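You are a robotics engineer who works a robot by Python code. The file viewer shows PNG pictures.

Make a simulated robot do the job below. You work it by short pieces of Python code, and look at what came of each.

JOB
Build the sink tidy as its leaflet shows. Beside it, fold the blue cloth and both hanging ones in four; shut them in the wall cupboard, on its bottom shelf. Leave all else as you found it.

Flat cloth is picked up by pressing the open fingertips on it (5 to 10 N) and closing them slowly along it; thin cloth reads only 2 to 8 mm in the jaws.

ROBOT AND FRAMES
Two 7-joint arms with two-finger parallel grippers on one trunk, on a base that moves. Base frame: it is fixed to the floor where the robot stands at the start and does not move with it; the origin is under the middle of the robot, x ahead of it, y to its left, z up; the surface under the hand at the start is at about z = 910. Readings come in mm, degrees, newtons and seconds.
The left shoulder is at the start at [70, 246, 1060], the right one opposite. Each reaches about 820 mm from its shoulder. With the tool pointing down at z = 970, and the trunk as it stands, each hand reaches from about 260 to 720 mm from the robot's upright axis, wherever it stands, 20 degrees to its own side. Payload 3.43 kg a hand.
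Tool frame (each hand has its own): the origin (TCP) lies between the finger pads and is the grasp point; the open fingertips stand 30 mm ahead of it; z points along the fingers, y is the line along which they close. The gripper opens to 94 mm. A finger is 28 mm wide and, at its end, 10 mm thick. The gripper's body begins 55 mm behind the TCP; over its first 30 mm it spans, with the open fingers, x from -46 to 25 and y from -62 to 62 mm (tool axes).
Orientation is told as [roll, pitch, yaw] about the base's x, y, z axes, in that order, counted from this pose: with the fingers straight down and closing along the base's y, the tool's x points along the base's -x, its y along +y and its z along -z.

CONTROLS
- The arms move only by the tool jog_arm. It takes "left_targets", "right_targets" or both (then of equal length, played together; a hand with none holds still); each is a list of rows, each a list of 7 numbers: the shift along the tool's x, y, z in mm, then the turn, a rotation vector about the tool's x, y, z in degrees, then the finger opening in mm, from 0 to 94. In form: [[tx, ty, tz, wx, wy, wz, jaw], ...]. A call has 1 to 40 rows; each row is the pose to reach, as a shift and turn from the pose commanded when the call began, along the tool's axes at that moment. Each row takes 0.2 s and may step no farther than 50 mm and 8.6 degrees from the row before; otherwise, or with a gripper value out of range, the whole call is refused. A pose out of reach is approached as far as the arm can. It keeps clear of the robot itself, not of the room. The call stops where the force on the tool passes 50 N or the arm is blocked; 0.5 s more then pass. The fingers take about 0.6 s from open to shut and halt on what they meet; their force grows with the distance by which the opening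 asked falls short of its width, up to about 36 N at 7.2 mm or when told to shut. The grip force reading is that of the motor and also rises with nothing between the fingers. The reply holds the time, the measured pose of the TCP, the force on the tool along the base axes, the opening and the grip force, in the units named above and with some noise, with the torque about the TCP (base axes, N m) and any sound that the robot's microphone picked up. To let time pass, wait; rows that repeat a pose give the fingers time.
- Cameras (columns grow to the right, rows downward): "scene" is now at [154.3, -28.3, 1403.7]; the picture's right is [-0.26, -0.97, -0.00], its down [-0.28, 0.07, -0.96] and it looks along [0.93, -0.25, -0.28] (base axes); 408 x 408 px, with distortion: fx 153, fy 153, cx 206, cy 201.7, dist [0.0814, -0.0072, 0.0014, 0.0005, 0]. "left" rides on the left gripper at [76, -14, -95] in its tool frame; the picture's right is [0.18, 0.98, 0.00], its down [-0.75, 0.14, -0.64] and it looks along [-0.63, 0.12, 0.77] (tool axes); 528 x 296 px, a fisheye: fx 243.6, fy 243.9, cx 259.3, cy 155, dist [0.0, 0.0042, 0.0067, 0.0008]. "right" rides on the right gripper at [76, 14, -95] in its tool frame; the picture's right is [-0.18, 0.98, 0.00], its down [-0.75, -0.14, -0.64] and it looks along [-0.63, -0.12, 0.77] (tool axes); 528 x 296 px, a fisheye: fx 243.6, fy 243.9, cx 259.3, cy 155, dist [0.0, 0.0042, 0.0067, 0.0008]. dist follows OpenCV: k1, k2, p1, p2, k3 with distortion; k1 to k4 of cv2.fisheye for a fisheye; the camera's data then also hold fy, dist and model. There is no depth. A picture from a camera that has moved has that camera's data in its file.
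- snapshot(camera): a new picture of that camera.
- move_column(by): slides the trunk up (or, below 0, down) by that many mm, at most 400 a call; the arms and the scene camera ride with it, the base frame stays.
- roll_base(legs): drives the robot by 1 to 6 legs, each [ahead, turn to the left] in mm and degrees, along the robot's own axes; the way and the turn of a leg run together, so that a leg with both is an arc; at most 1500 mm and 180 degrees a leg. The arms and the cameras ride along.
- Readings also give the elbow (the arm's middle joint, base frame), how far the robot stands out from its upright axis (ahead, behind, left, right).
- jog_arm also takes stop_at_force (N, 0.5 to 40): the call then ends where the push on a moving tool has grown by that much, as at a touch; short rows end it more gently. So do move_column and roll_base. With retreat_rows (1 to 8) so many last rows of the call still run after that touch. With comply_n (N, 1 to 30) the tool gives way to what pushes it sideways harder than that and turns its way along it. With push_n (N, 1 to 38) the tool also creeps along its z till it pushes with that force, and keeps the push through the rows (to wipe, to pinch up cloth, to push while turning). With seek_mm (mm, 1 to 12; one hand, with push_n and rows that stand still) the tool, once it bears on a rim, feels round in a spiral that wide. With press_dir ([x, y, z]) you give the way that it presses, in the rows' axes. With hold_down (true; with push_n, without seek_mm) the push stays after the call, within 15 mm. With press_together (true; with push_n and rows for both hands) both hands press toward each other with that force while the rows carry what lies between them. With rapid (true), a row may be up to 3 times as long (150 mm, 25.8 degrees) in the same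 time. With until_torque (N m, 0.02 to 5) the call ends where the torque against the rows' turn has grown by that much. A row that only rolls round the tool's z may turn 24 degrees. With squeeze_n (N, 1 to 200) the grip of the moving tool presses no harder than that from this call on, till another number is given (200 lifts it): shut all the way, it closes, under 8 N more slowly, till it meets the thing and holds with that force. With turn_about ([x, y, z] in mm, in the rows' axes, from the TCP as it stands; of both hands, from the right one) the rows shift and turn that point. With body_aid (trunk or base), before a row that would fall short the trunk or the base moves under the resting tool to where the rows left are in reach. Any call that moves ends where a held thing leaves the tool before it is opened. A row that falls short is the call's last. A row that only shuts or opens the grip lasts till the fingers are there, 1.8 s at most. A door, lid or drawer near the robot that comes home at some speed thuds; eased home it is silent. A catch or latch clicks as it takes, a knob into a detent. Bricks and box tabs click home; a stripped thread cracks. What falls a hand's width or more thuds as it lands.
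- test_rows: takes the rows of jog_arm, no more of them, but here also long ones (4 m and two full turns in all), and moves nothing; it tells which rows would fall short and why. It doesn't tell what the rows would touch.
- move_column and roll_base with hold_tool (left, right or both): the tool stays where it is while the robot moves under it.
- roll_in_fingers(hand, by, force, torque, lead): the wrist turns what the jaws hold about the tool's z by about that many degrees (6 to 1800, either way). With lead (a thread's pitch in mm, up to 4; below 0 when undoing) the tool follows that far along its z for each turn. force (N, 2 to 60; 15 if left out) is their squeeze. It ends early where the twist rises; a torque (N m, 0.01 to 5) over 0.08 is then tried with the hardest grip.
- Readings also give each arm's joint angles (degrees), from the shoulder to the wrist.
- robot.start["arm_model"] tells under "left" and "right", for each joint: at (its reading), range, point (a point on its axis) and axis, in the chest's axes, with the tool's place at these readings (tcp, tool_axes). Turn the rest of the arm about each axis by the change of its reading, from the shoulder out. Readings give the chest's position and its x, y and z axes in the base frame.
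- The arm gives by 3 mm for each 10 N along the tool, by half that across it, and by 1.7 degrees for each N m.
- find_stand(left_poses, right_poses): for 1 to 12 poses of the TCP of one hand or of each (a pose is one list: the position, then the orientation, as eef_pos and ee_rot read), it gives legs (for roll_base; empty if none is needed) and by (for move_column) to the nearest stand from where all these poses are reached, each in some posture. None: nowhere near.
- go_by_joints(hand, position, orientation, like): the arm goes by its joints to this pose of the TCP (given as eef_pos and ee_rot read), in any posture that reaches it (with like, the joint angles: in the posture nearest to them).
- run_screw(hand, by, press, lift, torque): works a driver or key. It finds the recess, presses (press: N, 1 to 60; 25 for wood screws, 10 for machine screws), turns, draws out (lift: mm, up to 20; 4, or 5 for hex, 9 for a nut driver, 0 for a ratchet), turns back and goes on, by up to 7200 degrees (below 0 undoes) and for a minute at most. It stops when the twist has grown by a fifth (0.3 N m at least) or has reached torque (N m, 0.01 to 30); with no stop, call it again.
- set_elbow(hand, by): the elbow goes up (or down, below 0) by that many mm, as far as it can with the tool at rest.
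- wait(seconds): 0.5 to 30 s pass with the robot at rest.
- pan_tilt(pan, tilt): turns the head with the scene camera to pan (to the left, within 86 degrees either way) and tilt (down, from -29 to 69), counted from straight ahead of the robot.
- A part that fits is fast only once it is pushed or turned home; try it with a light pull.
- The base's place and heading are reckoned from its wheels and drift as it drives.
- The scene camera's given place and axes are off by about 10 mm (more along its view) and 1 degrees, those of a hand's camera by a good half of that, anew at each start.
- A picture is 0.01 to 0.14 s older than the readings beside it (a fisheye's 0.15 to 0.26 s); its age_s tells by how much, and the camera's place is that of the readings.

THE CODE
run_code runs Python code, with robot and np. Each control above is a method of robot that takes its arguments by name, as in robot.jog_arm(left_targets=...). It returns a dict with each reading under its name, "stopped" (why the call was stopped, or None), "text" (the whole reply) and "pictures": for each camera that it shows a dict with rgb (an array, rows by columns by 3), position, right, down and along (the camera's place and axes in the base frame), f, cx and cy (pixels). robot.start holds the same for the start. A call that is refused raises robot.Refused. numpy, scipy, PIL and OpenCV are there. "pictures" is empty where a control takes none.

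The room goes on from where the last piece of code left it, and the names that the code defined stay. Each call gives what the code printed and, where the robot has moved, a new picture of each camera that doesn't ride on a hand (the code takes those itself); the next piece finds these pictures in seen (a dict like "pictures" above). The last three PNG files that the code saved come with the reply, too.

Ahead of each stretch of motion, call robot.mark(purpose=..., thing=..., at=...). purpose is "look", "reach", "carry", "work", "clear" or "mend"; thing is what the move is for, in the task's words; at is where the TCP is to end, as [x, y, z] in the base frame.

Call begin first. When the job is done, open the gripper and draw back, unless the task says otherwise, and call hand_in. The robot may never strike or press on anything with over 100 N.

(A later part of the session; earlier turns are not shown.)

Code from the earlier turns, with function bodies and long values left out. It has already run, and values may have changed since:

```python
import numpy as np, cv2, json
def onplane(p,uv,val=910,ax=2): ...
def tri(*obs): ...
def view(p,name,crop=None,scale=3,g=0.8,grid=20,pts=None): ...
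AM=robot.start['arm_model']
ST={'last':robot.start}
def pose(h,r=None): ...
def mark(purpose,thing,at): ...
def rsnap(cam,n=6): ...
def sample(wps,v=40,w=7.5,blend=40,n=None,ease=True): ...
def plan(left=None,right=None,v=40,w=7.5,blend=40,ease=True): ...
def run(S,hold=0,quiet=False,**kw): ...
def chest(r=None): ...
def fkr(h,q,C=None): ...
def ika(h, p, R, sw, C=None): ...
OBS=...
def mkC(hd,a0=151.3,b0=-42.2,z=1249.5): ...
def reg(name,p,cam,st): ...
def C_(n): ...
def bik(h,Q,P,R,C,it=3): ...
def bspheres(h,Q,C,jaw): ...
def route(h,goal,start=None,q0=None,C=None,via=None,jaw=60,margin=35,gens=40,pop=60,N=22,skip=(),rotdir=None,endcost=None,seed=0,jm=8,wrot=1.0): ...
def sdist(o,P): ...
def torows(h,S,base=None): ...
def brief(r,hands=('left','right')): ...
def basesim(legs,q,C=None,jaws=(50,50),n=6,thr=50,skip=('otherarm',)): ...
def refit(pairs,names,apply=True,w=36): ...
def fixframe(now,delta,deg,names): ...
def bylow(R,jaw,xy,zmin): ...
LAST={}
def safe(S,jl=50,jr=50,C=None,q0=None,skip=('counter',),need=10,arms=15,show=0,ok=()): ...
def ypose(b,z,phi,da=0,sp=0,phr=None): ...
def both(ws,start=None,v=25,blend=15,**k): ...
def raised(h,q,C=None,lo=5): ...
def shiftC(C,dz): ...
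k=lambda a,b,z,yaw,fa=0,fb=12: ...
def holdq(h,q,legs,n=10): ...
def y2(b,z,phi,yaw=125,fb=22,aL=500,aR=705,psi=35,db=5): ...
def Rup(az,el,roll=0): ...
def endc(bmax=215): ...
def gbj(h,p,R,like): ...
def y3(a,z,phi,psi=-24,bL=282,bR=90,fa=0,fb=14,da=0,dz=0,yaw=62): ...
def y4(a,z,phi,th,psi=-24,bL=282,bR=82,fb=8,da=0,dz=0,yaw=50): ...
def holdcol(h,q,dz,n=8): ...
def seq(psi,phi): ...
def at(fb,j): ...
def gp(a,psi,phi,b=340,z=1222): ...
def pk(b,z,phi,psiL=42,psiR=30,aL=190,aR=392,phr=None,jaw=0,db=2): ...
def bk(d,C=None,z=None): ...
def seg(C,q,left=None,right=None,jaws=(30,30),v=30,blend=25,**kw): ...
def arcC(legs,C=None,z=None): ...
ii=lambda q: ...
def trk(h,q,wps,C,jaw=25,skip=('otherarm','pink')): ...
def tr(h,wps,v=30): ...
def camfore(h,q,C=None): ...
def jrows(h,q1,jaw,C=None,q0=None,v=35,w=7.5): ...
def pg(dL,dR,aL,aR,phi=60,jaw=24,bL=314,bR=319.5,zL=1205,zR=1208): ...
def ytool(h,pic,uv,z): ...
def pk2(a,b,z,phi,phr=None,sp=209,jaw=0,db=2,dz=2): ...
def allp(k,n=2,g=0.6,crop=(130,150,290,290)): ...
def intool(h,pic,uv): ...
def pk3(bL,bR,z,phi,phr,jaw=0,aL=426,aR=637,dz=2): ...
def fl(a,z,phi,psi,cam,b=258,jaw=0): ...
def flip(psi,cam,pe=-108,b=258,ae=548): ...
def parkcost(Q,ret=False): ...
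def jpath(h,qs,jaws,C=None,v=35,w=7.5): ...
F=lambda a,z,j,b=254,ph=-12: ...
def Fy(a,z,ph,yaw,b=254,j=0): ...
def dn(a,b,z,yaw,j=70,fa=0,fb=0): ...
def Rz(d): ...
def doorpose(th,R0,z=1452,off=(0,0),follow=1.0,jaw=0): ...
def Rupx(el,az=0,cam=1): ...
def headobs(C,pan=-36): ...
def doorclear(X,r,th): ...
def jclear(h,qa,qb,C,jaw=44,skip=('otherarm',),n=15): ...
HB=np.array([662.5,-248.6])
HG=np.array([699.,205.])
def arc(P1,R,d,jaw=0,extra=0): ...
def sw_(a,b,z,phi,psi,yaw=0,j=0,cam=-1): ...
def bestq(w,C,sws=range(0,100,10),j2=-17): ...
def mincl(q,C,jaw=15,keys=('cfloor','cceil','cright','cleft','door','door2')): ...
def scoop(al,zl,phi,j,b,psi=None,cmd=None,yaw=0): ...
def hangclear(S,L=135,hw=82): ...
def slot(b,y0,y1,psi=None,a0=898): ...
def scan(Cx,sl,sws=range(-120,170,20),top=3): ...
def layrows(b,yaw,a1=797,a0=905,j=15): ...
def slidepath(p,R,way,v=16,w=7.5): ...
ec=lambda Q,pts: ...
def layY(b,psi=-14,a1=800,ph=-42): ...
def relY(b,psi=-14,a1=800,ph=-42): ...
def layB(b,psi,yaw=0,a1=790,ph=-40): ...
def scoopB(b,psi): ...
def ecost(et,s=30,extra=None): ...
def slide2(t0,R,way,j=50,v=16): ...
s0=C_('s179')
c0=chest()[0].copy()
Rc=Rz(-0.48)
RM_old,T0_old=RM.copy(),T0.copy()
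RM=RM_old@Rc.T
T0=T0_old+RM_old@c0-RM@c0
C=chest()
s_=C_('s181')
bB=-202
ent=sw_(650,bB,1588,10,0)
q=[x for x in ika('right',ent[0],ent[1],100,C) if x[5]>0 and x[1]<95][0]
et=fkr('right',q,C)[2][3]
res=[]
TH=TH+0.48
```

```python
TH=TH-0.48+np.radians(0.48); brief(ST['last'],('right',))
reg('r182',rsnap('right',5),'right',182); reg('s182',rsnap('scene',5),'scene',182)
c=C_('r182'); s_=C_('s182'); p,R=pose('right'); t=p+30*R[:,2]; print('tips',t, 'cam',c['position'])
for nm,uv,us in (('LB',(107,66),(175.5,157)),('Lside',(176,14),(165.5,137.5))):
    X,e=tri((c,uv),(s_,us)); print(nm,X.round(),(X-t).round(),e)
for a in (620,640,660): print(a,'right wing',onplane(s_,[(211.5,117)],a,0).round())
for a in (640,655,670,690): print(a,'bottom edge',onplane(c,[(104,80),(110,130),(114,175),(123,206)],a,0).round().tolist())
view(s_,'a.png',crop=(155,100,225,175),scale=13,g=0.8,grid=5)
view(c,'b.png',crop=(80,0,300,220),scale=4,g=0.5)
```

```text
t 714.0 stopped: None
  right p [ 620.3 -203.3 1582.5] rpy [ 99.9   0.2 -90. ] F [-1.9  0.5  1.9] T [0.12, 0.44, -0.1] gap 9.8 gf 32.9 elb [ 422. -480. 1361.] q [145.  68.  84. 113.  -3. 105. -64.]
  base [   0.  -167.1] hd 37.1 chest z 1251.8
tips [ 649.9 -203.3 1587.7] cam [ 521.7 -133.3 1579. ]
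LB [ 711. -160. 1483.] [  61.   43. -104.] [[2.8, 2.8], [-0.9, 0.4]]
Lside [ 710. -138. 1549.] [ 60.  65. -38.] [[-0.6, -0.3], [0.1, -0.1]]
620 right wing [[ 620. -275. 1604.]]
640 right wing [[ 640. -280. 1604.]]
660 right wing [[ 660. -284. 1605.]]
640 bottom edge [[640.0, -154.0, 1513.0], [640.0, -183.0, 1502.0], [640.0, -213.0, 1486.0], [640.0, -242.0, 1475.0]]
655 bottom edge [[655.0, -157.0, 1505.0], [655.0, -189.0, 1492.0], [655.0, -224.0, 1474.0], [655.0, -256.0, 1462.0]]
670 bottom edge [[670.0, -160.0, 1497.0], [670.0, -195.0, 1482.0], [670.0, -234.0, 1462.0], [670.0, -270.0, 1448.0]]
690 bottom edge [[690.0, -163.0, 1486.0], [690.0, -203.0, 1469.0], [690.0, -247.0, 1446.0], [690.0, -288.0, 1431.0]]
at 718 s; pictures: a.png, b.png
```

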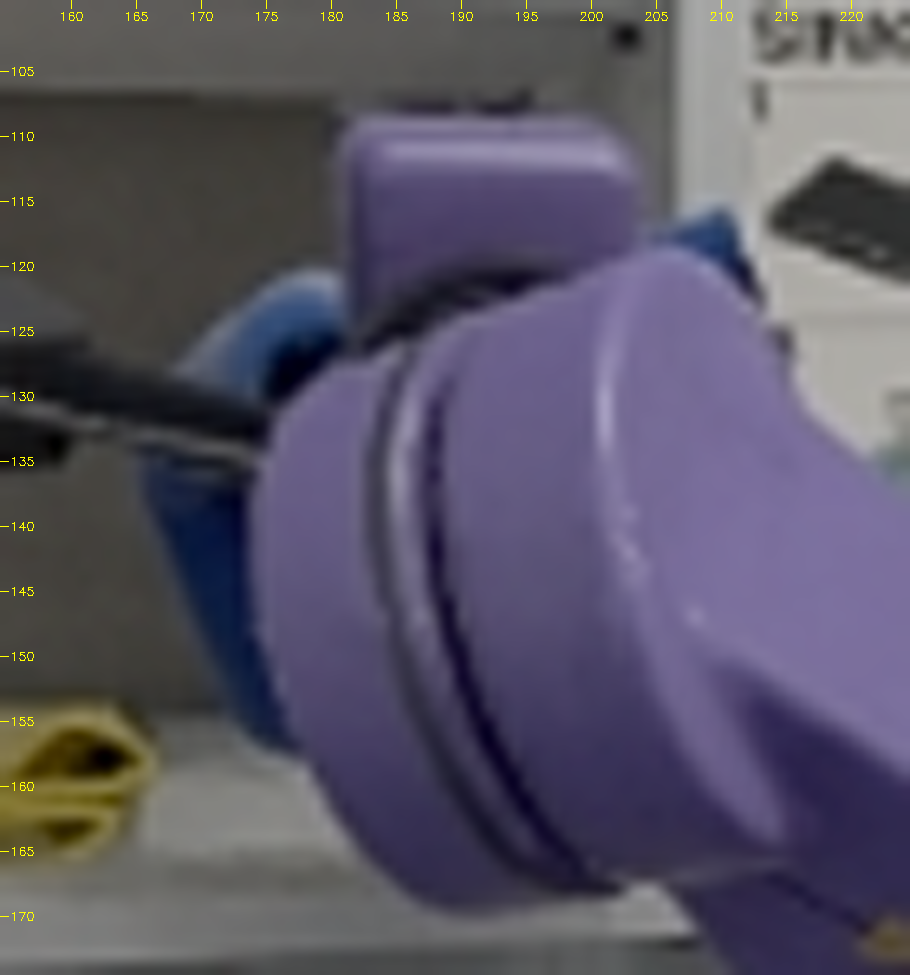

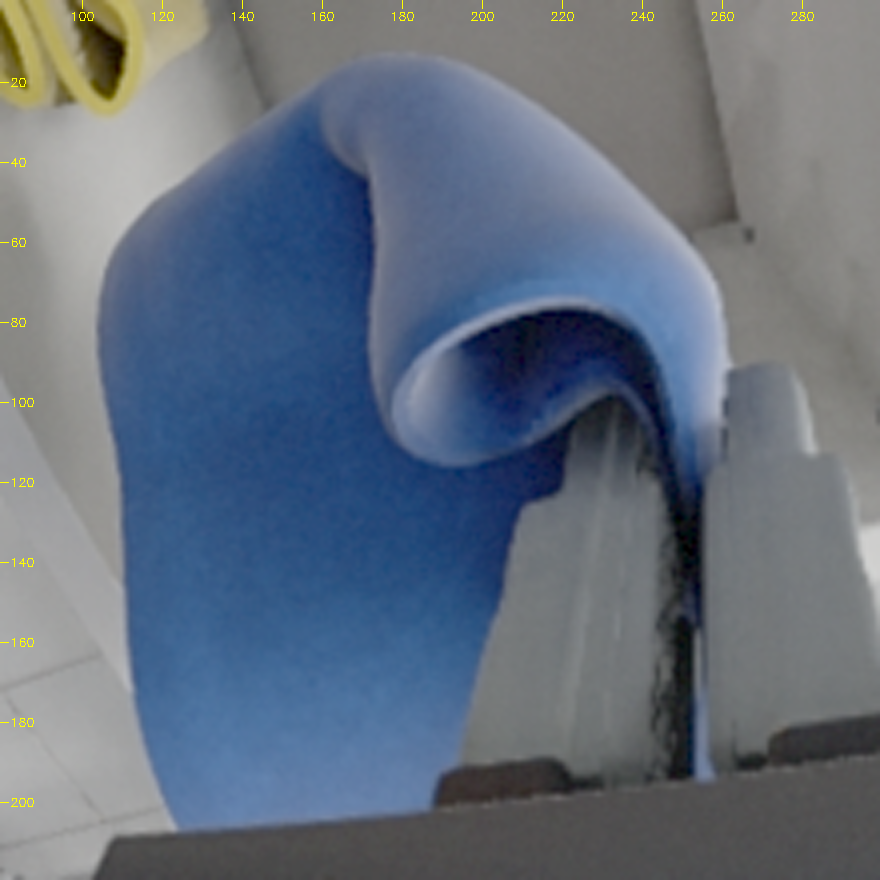

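```python
PSI=0
lay=[sw_(672,-184,1590,10,0),sw_(800,-183,1586,8,0),sw_(944,-185,1580,6,0),scoop(912,1542,-2,10,-188,cmd=0),scoop(852,1497,-20,10,-192,cmd=0),scoop(786,1470,-39,10,-196,cmd=0),scoop(792,1457,-41,10,-200,cmd=0)]
S3=plan(right=lay,v=22,blend=14); ok=safe(S3,skip=(),ok=('cfloor',),need=15,show=3); print(ok)
for p,R,j in S3['right'][-13:]: print(np.round(p+30*R[:,2]))
print({k:OBS[k] for k in ('shelf','cright','cceil','cback')})
```

```text
2 [ 668. -184. 1584.] [140, 64, 84, 104, -2, 97, -60] elb [ 432. -459. 1367.]
    5 [ 731. -183. 1583.] [135, 61, 84, 92, 1, 86, -56] elb [ 442. -442. 1366.]
    8 [ 793. -183. 1581.] [130, 56, 85, 78, 5, 74, -53] elb [ 452. -416. 1369.]
    11 [ 856. -184. 1579.] [125, 49, 87, 59, 10, 61, -53] elb [ 461. -376. 1374.]
    14 [ 903. -186. 1566.] [122, 39, 90, 38, 19, 51, -58] elb [ 463. -326. 1380.]
    17 [ 852. -190. 1529.] [127, 48, 86, 57, 23, 75, -67] elb [ 458. -376. 1379.]
    20 [ 796. -194. 1502.] [134, 50, 83, 63, 30, 99, -79] elb [ 447. -390. 1394.]
    23 [ 773. -200. 1480.] [136, 49, 80, 61, 33, 110, -86] elb [ 443. -391. 1401.]
right 24 rows, end q [136, 49, 80, 61, 33, 110, -86] elb [ 443. -391. 1401.] err 0.000 {'cfloor': (11, 'finger', 23), 'cceil': (18, 'grip', 8), 'cright': (29, 'grip', 23), 'yellowS': (38, 'grip', 16)}
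  arms apart 433 at 14
   every row is in reach
True
[ 886. -184. 1582.]
[ 907. -184. 1582.]
[ 928. -185. 1581.]
[ 933. -186. 1568.]
[ 917. -188. 1552.]
[ 900. -189. 1537.]
[ 882. -190. 1523.]
[ 863. -191. 1509.]
[ 843. -193. 1497.]
[ 822. -194. 1488.]
[ 800. -195. 1478.]
[ 793. -198. 1466.]
[ 795. -200. 1461.]
{'shelf': ('box', [820, -800, 1340], [1050, -330, 1700]), 'cright': ('box', [720, -297, 1419], [1040, -276, 2200]), 'cceil': ('box', [724, -297, 1654], [1040, 205, 2200]), 'cback': ('box', [1030, -297, 1419], [1060, 205, 2200])}
at 718 s; pictures: scene
```

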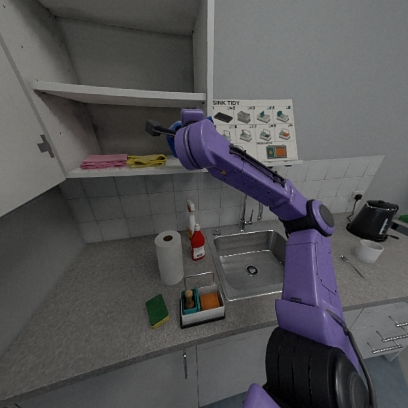

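```python
r=run(S3); allp(183,crop=(120,80,260,220))
```

```text
t 723.1 stopped: None
  right p [ 772.7 -200.  1481.6] rpy [ 49.5  -0.2 -89.8] F [0.7 0.3 2.2] T [0.01, 0.04, -0.09] gap 9.7 gf 32.5 elb [ 442. -391. 1401.] q [136.  49.  80.  61.  34. 110. -86.]
  base [   0.  -167.1] hd 37.1 chest z 1250.7
at 723 s; pictures: scene, a.png, b.png, c.png
```

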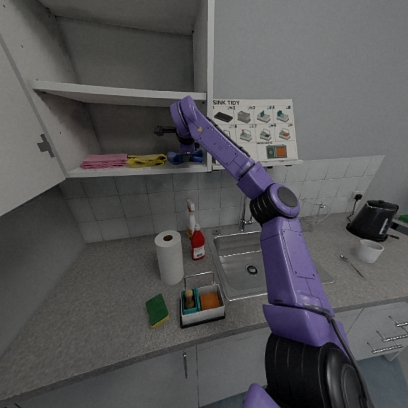

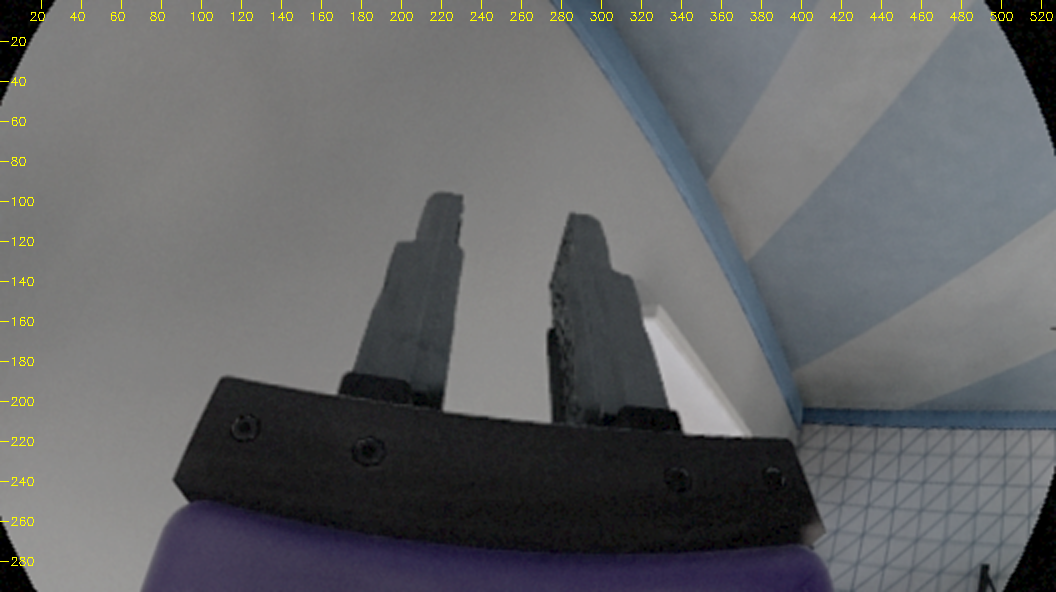

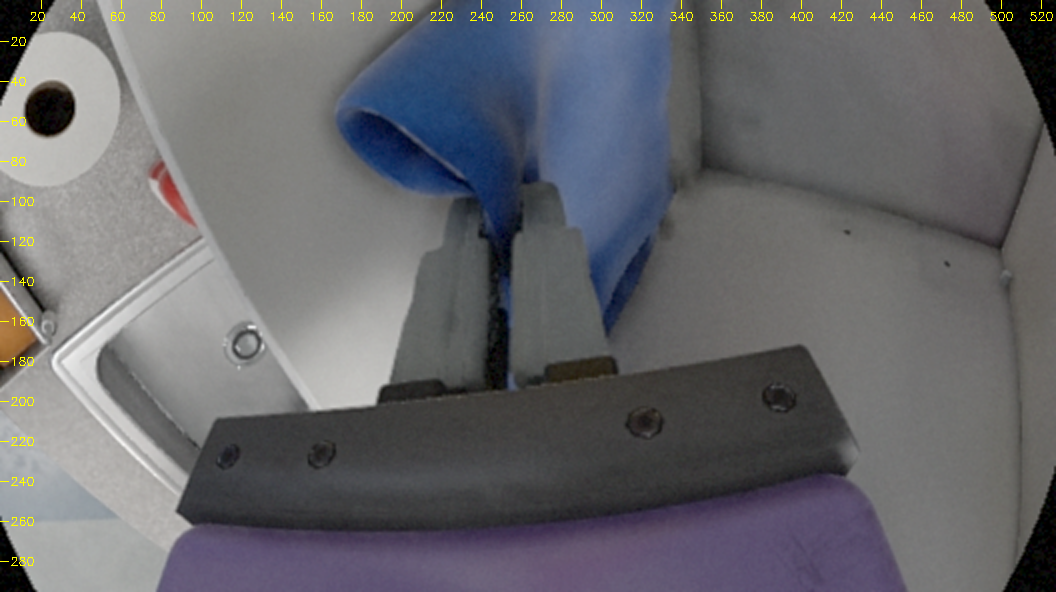

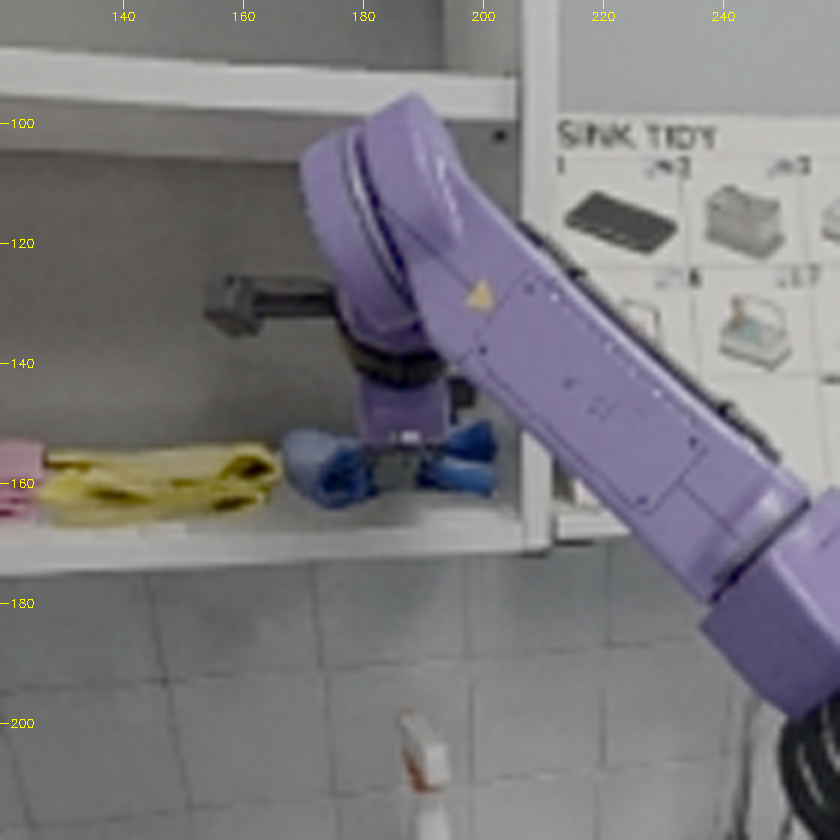

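```python
s_=C_('s183'); print(onplane(s_,[(202.3,152),(202,160),(166.5,156),(174,164)],770,0).round())
rel=[scoop(792,1455,-42,10,-207,cmd=0),scoop(792,1455,-43,24,-207),scoop(790,1455,-43,42,-207),scoop(735,1456,-43,42,-205),scoop(668,1490,-38,42,-200)]
S4=plan(right=rel,v=16,blend=10); ok=safe(S4,skip=(),ok=('cfloor',),need=12); print(ok)
for p,R,j in S4['right']: print(np.round(p+30*R[:,2]),round(j))
```

```text
[[ 770. -271. 1487.]
 [ 770. -269. 1456.]
 [ 770. -129. 1478.]
 [ 770. -154. 1446.]]
right 12 rows, end q [151, 53, 75, 82, 28, 128, -86] elb [ 412. -433. 1420.] err 0.000 {'cfloor': (8, 'finger', 1), 'cceil': (35, 'wrist', 1), 'cright': (22, 'grip', 0)}
  arms apart 443 at 1
   every row is in reach
True
[ 797. -207. 1460.] 6
[ 801. -207. 1470.] 40
[ 787. -206. 1471.] 42
[ 772. -206. 1471.] 42
[ 758. -205. 1471.] 42
[ 744. -205. 1474.] 42
[ 731. -204. 1481.] 42
[ 719. -203. 1487.] 42
[ 706. -202. 1494.] 42
[ 694. -201. 1500.] 42
[ 685. -200. 1505.] 42
[ 681. -200. 1507.] 42
at 723 s; pictures: scene
```

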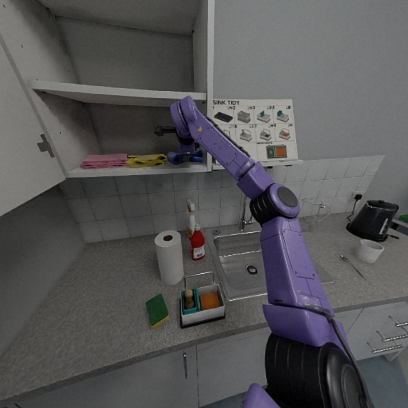

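```python
rel=[scoop(793,1455,-42,24,-203),scoop(791,1455,-43,42,-204),scoop(735,1456,-43,42,-204),scoop(668,1490,-38,42,-200)]
S4=plan(right=rel,v=16,blend=10); ok=safe(S4,skip=(),ok=('cfloor',),need=12); print(ok)
if ok:
    mark('clear','blue cloth',rel[-1][0]); r=run(S4); allp(184,crop=(80,110,220,200))
```

```text
right 11 rows, end q [151, 53, 75, 82, 28, 128, -86] elb [ 412. -433. 1420.] err 0.000 {'cfloor': (8, 'finger', 1), 'cceil': (39, 'wrist', 1), 'cright': (25, 'grip', 1)}
  arms apart 443 at 1
   every row is in reach
True
t 725.8 stopped: None
  right p [ 657.4 -199.7 1525.1] rpy [ 51.7   0.1 -90. ] F [1.5 0.8 2. ] T [-0.03, 0.29, -0.17] gap 41.6 gf 0.0 elb [ 414. -431. 1419.] q [150.  53.  76.  82.  28. 129. -86.]
  base [   0.  -167.1] hd 37.1 chest z 1250.9
at 726 s; pictures: scene, a.png, b.png, c.png
```

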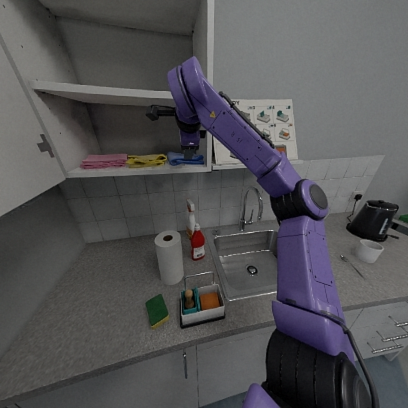

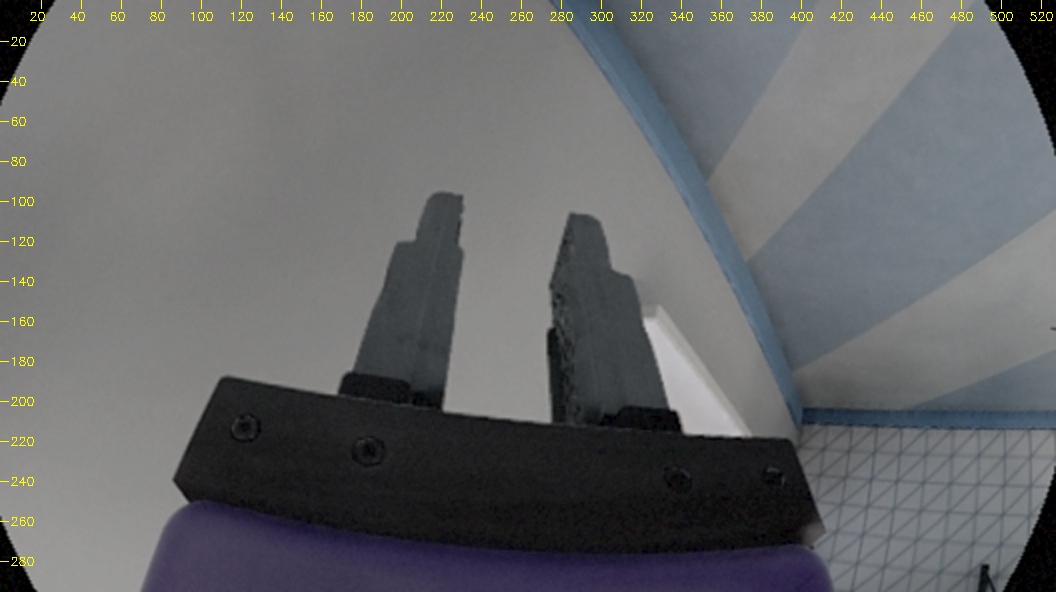

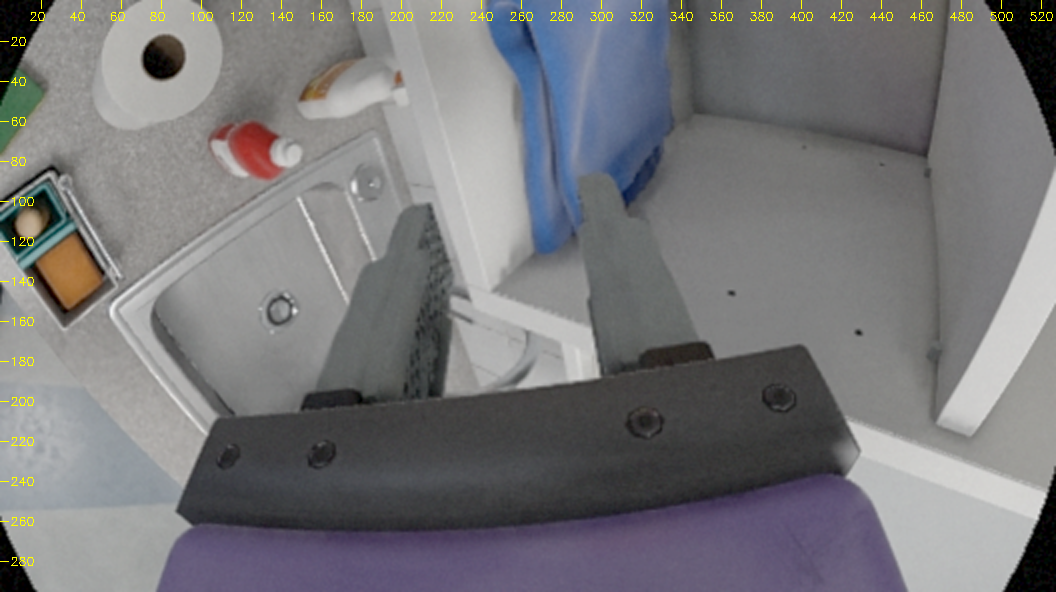

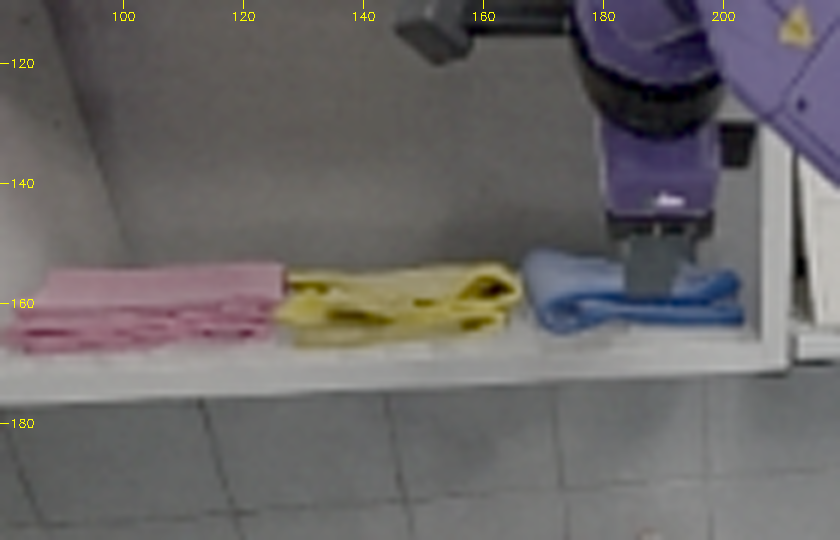

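```python
print(HG,HB); print({k:OBS[k] for k in ('door','door2','door3','dhandle','head')})
R0=Rupx(90,0,1); C=chest()
skipD=('otherarm','door','door2','door3','dhandle')
for z in (1251,1200,1148):
    Cx=mkC(37.1,C[0][0],C[0][1],z); g=doorpose(86,R0,z=1456); print('chest',z)
    for sw in range(60,200,15):
        for q in ika('right',g[0],g[1],sw,Cx):
            if q[5]<0: continue
            q2,t=trk('right',q,[doorpose(th,R0,z=1456) for th in np.linspace(80,0,11)],Cx,jaw=15,skip=skipD+('head',))
            print('  ',sw,ii(q),fkr('right',q,Cx)[2][3].round(),ii(q2),fkr('right',q2,Cx)[2][3].round(),t)
```

```text
[699. 205.] [ 662.5 -248.6]
{'door': ('box', [198, 152, 1419], [330, 181, 2200]), 'door2': ('box', [460, 168, 1419], [720, 207, 2200]), 'door3': ('box', [330, 160, 1419], [460, 190, 2200]), 'dhandle': ('box', [236, 185, 1443], [254, 222, 1615]), 'head': ('sph', array([[  88. , -132. , 1580.9],
       [  45.7, -131.8, 1450.9]]), array([105.,  80.]))}
chest 1251
   60 [110, -11, 71, 74, -112, 133, -70] [ 361.  -96. 1339.] [150, 65, 17, 95, -119, 135, 81] [ 430. -476. 1349.] err 0.000 mg (3, 1) eb -106 {'cfloor': (24, 'grip'), 'cright': (25, 'grip')}
   75 [101, -9, 81, 74, -117, 120, -65] [ 378.  -96. 1300.] [128, 76, 49, 95, -121, 117, 89] [ 435. -494. 1291.] err 0.000 mg (3, 4) eb -106 {'cfloor': (24, 'grip'), 'cright': (25, 'grip')}
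   90 [91, -9, 91, 74, -123, 108, -60] [ 383.  -96. 1258.] [105, 79, 76, 95, -123, 110, 92] [ 436. -496. 1265.] err 0.000 mg (3, 4) eb -105 {'cfloor': (24, 'grip'), 'cright': (25, 'grip')}
   105 [82, -10, 101, 74, -131, 96, -54] [ 378.  -94. 1216.] [85, 79, 98, 95, -124, 105, 94] [ 436. -496. 1248.] err 0.000 mg (3, 4) eb -104 {'cfloor': (24, 'grip'), 'cright': (25, 'grip')}
   120 [72, -12, 111, 74, -140, 86, -47] [ 362.  -92. 1176.] [65, 78, 121, 95, -125, 100, 97] [ 437. -494. 1229.] err 0.000 mg (3, 4) eb -101 {'cfloor': (24, 'grip'), 'cright': (25, 'grip')}
   135 [63, -16, 120, 74, -151, 77, -39] [ 336.  -89. 1143.] [47, 74, 143, 95, -128, 93, 100] [ 437. -489. 1202.] err 0.000 mg (1, 3) eb -98 {'cfloor': (24, 'grip'), 'cright': (25, 'grip')}
   150 [55, -22, 129, 74, -164, 70, -30] [ 302.  -85. 1117.] [47, 74, 143, 95, -128, 93, 100] [ 437. -489. 1202.] err 0.000 mg (0, 3) eb -94 {'tidy': (19, 'upper'), 'cfloor': (24, 'grip'), 'cright': (25, 'grip')}
chest 1200
   60 [115, -11, 75, 73, -104, 124, -64] [ 358. -103. 1309.] [145, 72, 35, 94, -112, 113, 92] [ 429. -490. 1273.] err 0.000 mg (5, 4) eb -114 {'cfloor': (24, 'grip'), 'cright': (25, 'grip')}
   75 [105, -9, 85, 73, -111, 113, -61] [ 374. -100. 1271.] [121, 77, 65, 94, -115, 103, 96] [ 435. -494. 1235.] err 0.000 mg (5, 4) eb -110 {'cfloor': (24, 'grip'), 'cright': (25, 'grip')}
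   90 [95, -9, 95, 73, -118, 101, -57] [ 380.  -95. 1230.] [101, 78, 88, 94, -117, 98, 98] [ 438. -493. 1216.] err 0.000 mg (5, 4) eb -105 {'cfloor': (24, 'grip'), 'cright': (25, 'grip')}
   105 [86, -11, 105, 73, -125, 90, -52] [ 375.  -90. 1189.] [82, 78, 110, 94, -119, 93, 99] [ 440. -491. 1198.] err 0.000 mg (5, 4) eb -99 {'cfloor': (24, 'grip'), 'cright': (25, 'grip')}
   120 [77, -14, 115, 73, -135, 80, -45] [ 360.  -84. 1151.] [62, 75, 133, 94, -122, 87, 102] [ 443. -485. 1174.] err 0.000 mg (5, 4) eb -92 {'cfloor': (24, 'grip'), 'cright': (25, 'grip')}
   135 [68, -19, 124, 73, -146, 71, -38] [ 335.  -78. 1118.] [55, 73, 143, 94, -123, 84, 104] [ 444. -480. 1160.] err 0.000 mg (0, 3) eb -85 {'tidy': (2, 'upper'), 'cfloor': (24, 'grip'), 'cright': (25, 'grip')}
chest 1148
   60 [118, -11, 79, 69, -97, 116, -58] [ 351. -108. 1276.] [135, 74, 55, 91, -108, 98, 99] [ 434. -488. 1210.] err 0.000 mg (8, 4) eb -120 {'cfloor': (24, 'grip'), 'cright': (25, 'grip')}
   75 [109, -10, 89, 69, -104, 106, -56] [ 367. -102. 1240.] [116, 76, 78, 91, -111, 92, 101] [ 440. -487. 1186.] err 0.000 mg (8, 4) eb -112 {'cfloor': (24, 'grip'), 'cright': (25, 'grip')}
   90 [100, -10, 99, 69, -112, 95, -53] [ 373.  -94. 1201.] [98, 76, 100, 91, -113, 87, 102] [ 444. -484. 1166.] err 0.000 mg (8, 4) eb -103 {'cfloor': (24, 'grip'), 'cright': (25, 'grip')}
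   105 [91, -13, 110, 69, -121, 85, -49] [ 368.  -85. 1163.] [79, 74, 122, 91, -116, 81, 104] [ 449. -478. 1145.] err 0.000 mg (8, 4) eb -93 {'cfloor': (24, 'grip'), 'cright': (25, 'grip')}
   120 [82, -16, 119, 69, -131, 75, -43] [ 354.  -76. 1127.] [65, 70, 141, 91, -120, 75, 107] [ 454. -467. 1120.] err 0.000 mg (0, 3) eb -83 {'brush': (10, 'upper'), 'tidy': (19, 'upper'), 'cfloor': (24, 'grip'), 'cright': (25, 'grip')}
   135 [75, -21, 129, 69, -143, 67, -36] [ 330.  -67. 1096.] [65, 70, 141, 91, -120, 75, 107] [ 454. -467. 1120.] err 0.000 mg (0, 3) eb -73 {'tidy': (-32, 'upper'), 'brush': (19, 'upper'), 'cfloor': (24, 'grip'), 'cright': (25, 'grip')}
at 726 s; pictures: none, as the robot has not moved
```

```python
OBS['blueS']=('box',[750,-277,1430],[915,-120,1492])
look=sw_(672,-112,1500,-34,0,yaw=4,j=42)
S5=plan(right=[look],v=30); print(safe(S5,skip=())); qK=LAST['right'].copy()
under=doorpose(86,R0,z=1368,jaw=40); et=np.array([378,-96,1270.])
for seed in (0,1):
    W=route('right',under,start=look[:2],q0=qK,via=(450,20,1330),jaw=40,margin=35,seed=seed,endcost=ecost(et,50),gens=45)
    s=sample([look]+W,42,7.5,20); print(safe({'right':s},q0={'right':qK},skip=(),show=4))
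```

```text
right 5 rows, end q [143, 46, 81, 82, 28, 122, -76] elb [ 425. -389. 1426.] err 0.000 {}
  arms apart 444 at 4
   every row is in reach
True
route cost 10.1
    3 [ 623.  -83. 1498.] [140, 53, 79, 106, 10, 111, -58] elb [ 436. -413. 1398.]
    7 [ 598.  -55. 1486.] [136, 56, 70, 120, -23, 105, -42] elb [ 446. -420. 1377.]
    11 [ 548.   -8. 1456.] [130, 48, 58, 121, -66, 114, -36] elb [ 460. -378. 1374.]
    15 [ 442.   91. 1380.] [112, 25, 60, 108, -106, 138, -59] elb [ 469. -246. 1338.]
    19 [ 315.  184. 1338.] [96, 0, 68, 84, -125, 140, -72] elb [ 416. -127. 1270.]
right 23 rows, end q [96, -12, 71, 72, -129, 137, -76] elb [ 371.  -87. 1271.] err 0.000 {'door': (26, 'finger', 22), 'door3': (37, 'finger', 17)}
  arms apart 48 at 22
True
route cost 10.1
    3 [ 628.  -88. 1501.] [140, 53, 79, 105, 10, 111, -60] elb [ 436. -415. 1398.]
    7 [ 605.  -63. 1493.] [137, 57, 71, 119, -20, 104, -44] elb [ 444. -424. 1377.]
    11 [ 561.  -22. 1473.] [131, 51, 60, 121, -60, 110, -36] elb [ 458. -393. 1372.]
    15 [ 463.   70. 1398.] [115, 30, 59, 111, -102, 135, -55] elb [ 471. -272. 1349.]
    19 [ 347.  162. 1339.] [98, 7, 67, 91, -123, 139, -70] elb [ 438. -154. 1278.]
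    23 [ 244.  210. 1368.] [96, -12, 71, 72, -129, 136, -76] elb [ 371.  -87. 1269.]
right 24 rows, end q [96, -12, 71, 72, -129, 136, -76] elb [ 371.  -87. 1269.] err 0.000 {'door': (26, 'finger', 23), 'door3': (36, 'finger', 17)}
  arms apart 48 at 23
True
at 726 s; pictures: scene
```

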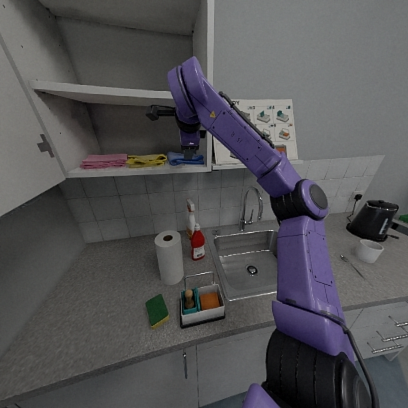

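```python
mark('reach','wall cupboard door',doorpose(86,R0,z=1456)[0]); r=run(S5)
reg('r185',rsnap('right',5),'right',185); reg('s185',rsnap('scene',6),'scene',185)
view(C_('r185'),'a.png',scale=2,g=0.8); view(C_('r185'),'b.png',crop=(225,0,355,190),scale=5,g=0.9); view(C_('s185'),'c.png',crop=(145,140,215,175),scale=14,g=0.9,grid=5)
```

```text
t 727.3 stopped: None
  right p [ 647.6 -113.7 1516.8] rpy [ 55.6  -0.3 -86.3] F [1.2 0.5 2.6] T [-0.01, 0.32, -0.12] gap 41.6 gf 0.1 elb [ 423. -388. 1429.] q [144.  45.  80.  81.  29. 122. -76.]
  base [   0.  -167.1] hd 37.1 chest z 1251.0
at 727 s; pictures: scene, a.png, b.png, c.png
```

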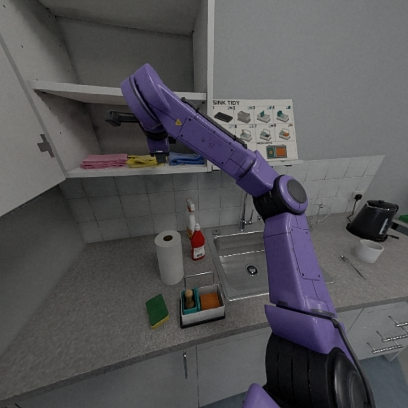

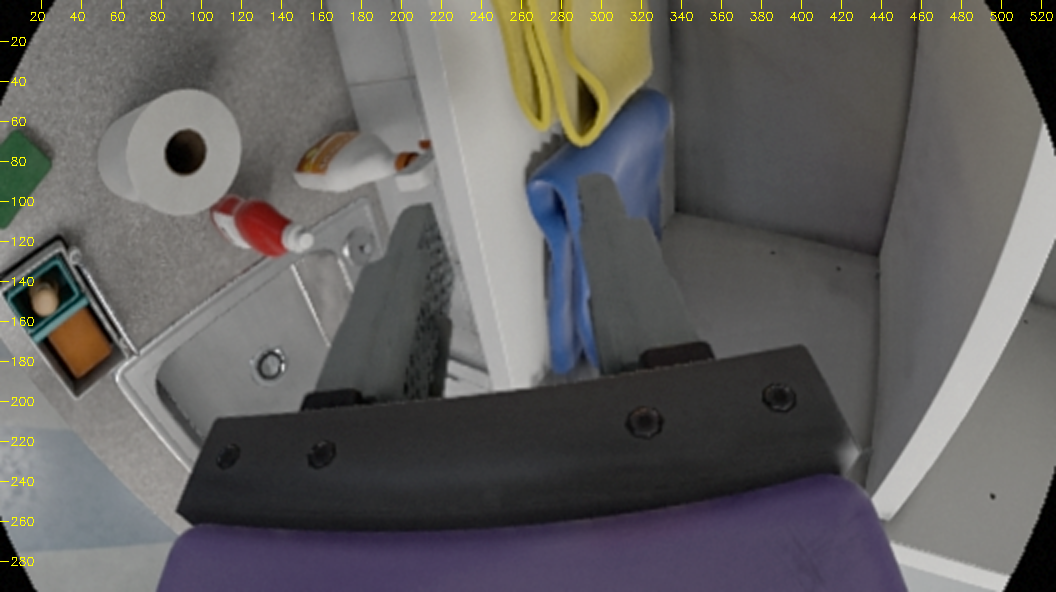

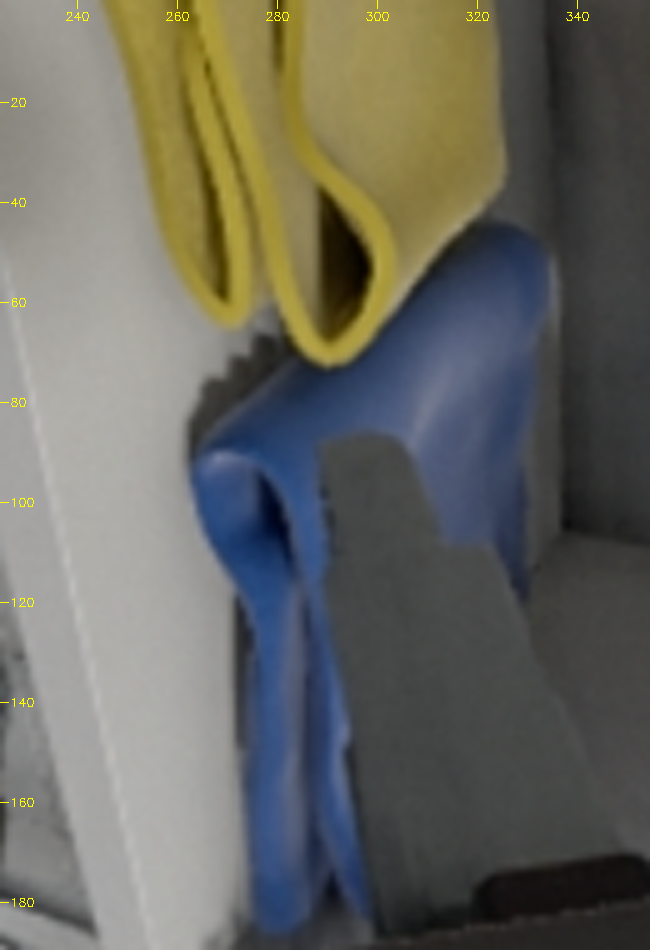

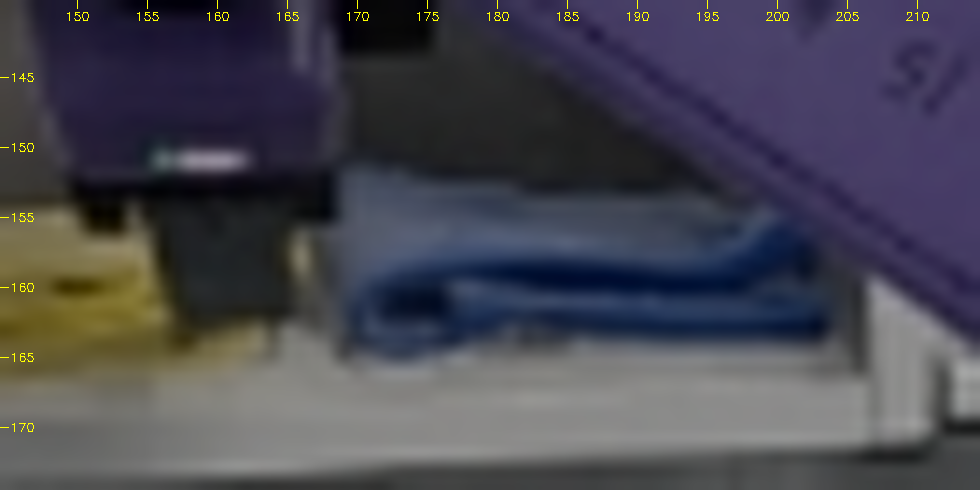

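```python
c=C_('r185'); s_=C_('s185')
for nm,uv,us in (('FL',(265,92),(170,163)),('BL',(332,50),(169,151.7)),('FR',(280,185),(203,162.5))):
    X,e=tri((c,uv),(s_,us)); print(nm,X.round(),e)
et=np.array([378,-96,1280.])
W=route('right',under,via=(450,20,1330),jaw=40,margin=35,seed=0,endcost=ecost(et,50),gens=45)
S6=plan(right=W,v=42); print(safe(S6,skip=(),show=5)); qU=LAST['right'].copy()
sweep=[doorpose(86,R0,z=1456)]+[doorpose(th,R0,z=1456) for th in np.linspace(80,0,17)]
print(trk('right',qU,sweep,C,jaw=15,skip=skipD))
rows=[S6['right'][i] for i in np.linspace(0,len(S6['right'])-1,18).round().astype(int)]+sweep
print(robot.test_rows(right_targets=torows('right',rows))['text'][:600])
```

```text
FL [ 747. -138. 1454.] [[2.3, 1.9], [-0.5, 0.6]]
BL [ 901. -133. 1470.] [[3.1, 2.3], [-0.6, 1.0]]
FR [ 757. -271. 1448.] [[0.5, 0.3], [-0.1, 0.2]]
route cost 10.2
    4 [ 615.  -75. 1492.] [140, 54, 76, 111, 4, 109, -55] elb [ 436. -417. 1396.]
    9 [ 578.  -37. 1476.] [135, 54, 62, 122, -41, 107, -38] elb [ 449. -409. 1379.]
    14 [ 468.   65. 1399.] [120, 30, 55, 113, -96, 137, -55] elb [ 465. -278. 1367.]
    19 [ 314.  182. 1337.] [98, 0, 66, 87, -123, 142, -74] elb [ 416. -128. 1279.]
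right 23 rows, end q [98, -12, 69, 72, -129, 139, -77] elb [ 368.  -86. 1278.] err 0.000 {'door': (26, 'finger', 22), 'door3': (36, 'finger', 16)}
  arms apart 48 at 22
   every row is in reach
True
(array([ 150.1,   64.9,   16.7,   95. , -119.5,  135.3,   80.3]), "err 0.000 mg (2, 1) eb -87 {'cfloor': (24, 'grip'), 'cright': (25, 'grip')}")
every row is in reach
at 727 s; pictures: scene
```

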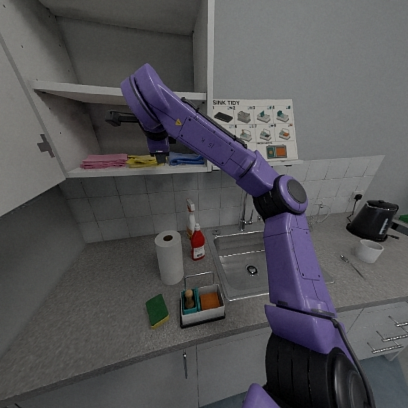

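```python
def doorcheck(q,C,ths=np.linspace(86,0,30),z=1456):
    q=np.array(q,float)[None]; lim=np.array(AM['right']['range']); best=(999,); mg=(999,); hd=(999,)
    door=('box',[699,-297,1419],[722,205,2200])
    for zz in np.linspace(1368,z,4):
        p,R,_=doorpose(ths[0],R0,z=zz)
        for _ in range(2): q,e=bik('right',q,p[None],R[None],C)
    for th in ths:
        p,R,_=doorpose(th,R0,z=z)
        for _ in range(3): q,e=bik('right',q,p[None],R[None],C)
        X,r,nm,pts=bspheres('right',q,C,15); Xl=(X[0]-np.r_[HG,0])@Rz(-th)+np.r_[HG,0]
        d=sdist(door,Xl)-r; d=d[-11:]; best=min(best,(round(d.min()),round(th),int(d.argmin())))
        m=np.minimum(q[0]-lim[:,0],lim[:,1]-q[0]); mg=min(mg,(round(m.min()),int(m.argmin())+1,round(th)))
        hd=min(hd,(round((sdist(OBS['head'],X[0])-r).min()),round(th)))
    return 'door',best,'joint',mg,'head',hd,ii(q[0])
print(doorcheck(qU,C))
res=[]
for ez,seed in ((1225,0),(1200,1)):
    et=np.array([378,-92,ez]); W=route('right',under,via=(450,20,1330),jaw=40,margin=35,seed=seed,endcost=ecost(et,22),gens=50)
    S=plan(right=W,v=42); print(safe(S,skip=(),show=5)); print(doorcheck(LAST['right'],C)); res.append(S)
```

```text
('door', (72, 42, 8), 'joint', (2, 1, 15), 'head', (138, 56), [150, 65, 17, 95, -119, 135, 80])
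route cost 10.5
    4 [ 626.  -82. 1501.] [136, 59, 83, 111, 11, 100, -54] elb [ 442. -433. 1375.]
    9 [ 606.  -56. 1494.] [126, 65, 77, 122, -31, 84, -31] elb [ 452. -447. 1334.]
    14 [ 521.   21. 1430.] [110, 49, 69, 115, -91, 106, -31] elb [ 484. -361. 1315.]
    19 [ 379.  135. 1345.] [91, 18, 75, 95, -124, 123, -56] elb [ 466. -201. 1246.]
    24 [ 244.  210. 1368.] [86, -9, 82, 72, -133, 122, -67] elb [ 379.  -93. 1228.]
right 25 rows, end q [86, -9, 82, 72, -133, 122, -67] elb [ 379.  -93. 1228.] err 0.000 {'door': (26, 'finger', 24), 'door3': (44, 'finger', 19)}
  arms apart 48 at 24
   every row is in reach
True
('door', (98, 42, 8), 'joint', (4, 4, 36), 'head', (138, 56), [117, 78, 62, 95, -122, 113, 91])
route cost 10.8
    4 [ 620.  -65. 1496.] [133, 59, 87, 111, 15, 95, -54] elb [ 446. -431. 1369.]
    9 [ 593.  -31. 1487.] [120, 65, 83, 123, -27, 73, -28] elb [ 456. -446. 1322.]
    14 [ 503.   44. 1419.] [103, 49, 76, 116, -91, 94, -24] elb [ 488. -359. 1291.]
    19 [ 350.  156. 1338.] [84, 14, 81, 92, -126, 114, -50] elb [ 456. -185. 1215.]
right 24 rows, end q [81, -9, 87, 72, -136, 115, -63] elb [ 379.  -97. 1205.] err 0.000 {'door': (26, 'finger', 23), 'door3': (44, 'finger', 17)}
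  arms apart 48 at 23
   every row is in reach
True
('door', (104, 42, 9), 'joint', (4, 4, 36), 'head', (138, 56), [103, 79, 78, 95, -123, 109, 92])
at 727 s; pictures: scene
```

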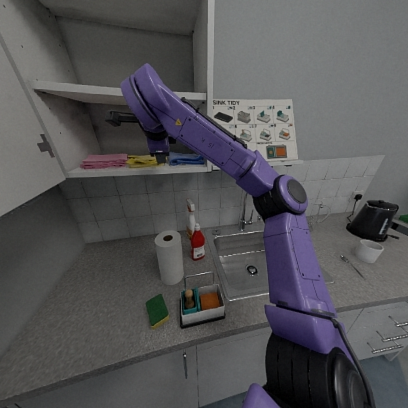

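```python
r=run(res[0]); 
reg('r186',rsnap('right',3),'right',186); c=C_('r186')
bar=doorpose(86,R0)[0][:2]
view(c,'a.png',scale=2,g=0.9,pts=[[*bar,z] for z in (1445,1480,1530,1613)])
print(c['position'])
```

```text
t 732.8 stopped: None
  right p [ 243.4  209.2 1367.3] rpy [-179.7    0.3  -85.8] F [-6.6 -0.4  0.6] T [0.01, 0.79, 0.09] gap 41.6 gf 0.2 elb [ 379.  -94. 1222.] q [  85.   -9.   83.   72. -135.  121.  -66.]
  base [   0.  -167.1] hd 37.1 chest z 1251.2
[ 223.8  278.3 1269.7]
at 733 s; pictures: scene, a.png
```

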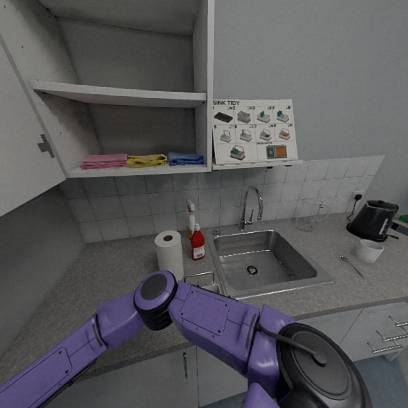

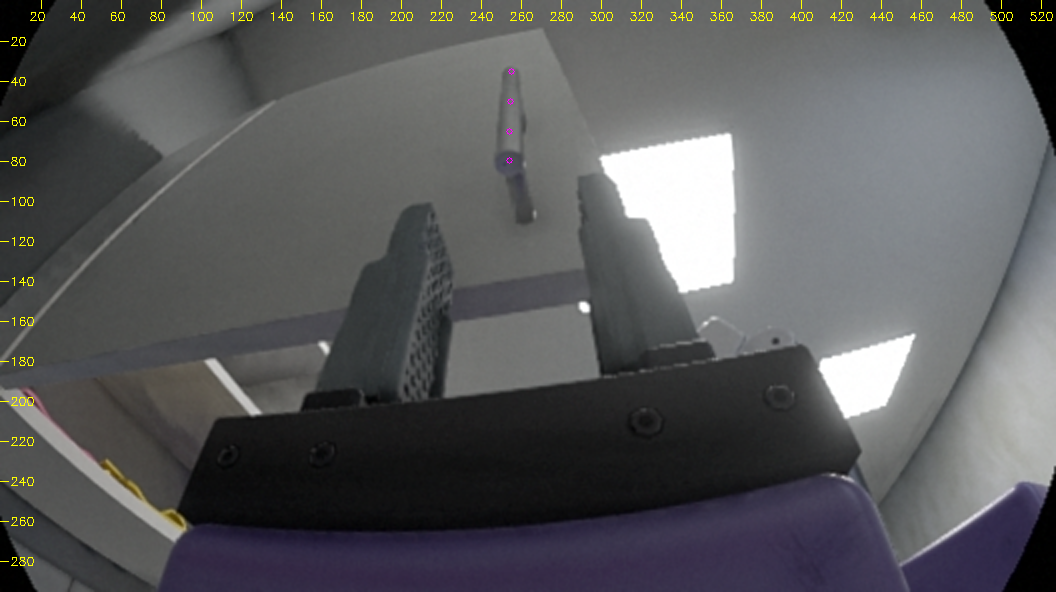

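```python
print(onplane(c,[(254.2,80)],1445).round(1), bar)
S=plan(right=[doorpose(86,R0,z=1456,jaw=40)],v=24)
S['right']+= [doorpose(86,R0,z=1456,jaw=0)]*3
ok=safe(S,skip=('dhandle',),need=5); print(ok)
if ok:
    r=run(S); reg('r187',rsnap('right',2),'right',187); view(C_('r187'),'a.png',scale=2,g=0.9)
```

```text
[[ 244.   209.4 1445. ]] [244.  209.8]
right 9 rows, end q [95, -9, 87, 74, -121, 112, -62] elb [ 383.  -96. 1275.] err 0.000 {'rail': (26, 'cam', 3), 'door': (11, 'finger', 1), 'door3': (31, 'grip', 8)}
  arms apart 53 at 0
   every row is in reach
True
t 735.3 stopped: None
  right p [ 246.5  209.6 1456.5] rpy [180.    0.  -85.9] F [-5.3 -0.1  0.6] T [0.12, 1.31, -0.01] gap 11.8 gf 36.7 elb [ 383.  -97. 1277.] q [  96.   -8.   87.   74. -121.  113.  -62.]
  base [   0.  -167.1] hd 37.1 chest z 1251.2
   right off by [ 2.5 -0.2  0.5]
at 735 s; pictures: scene, a.png
```

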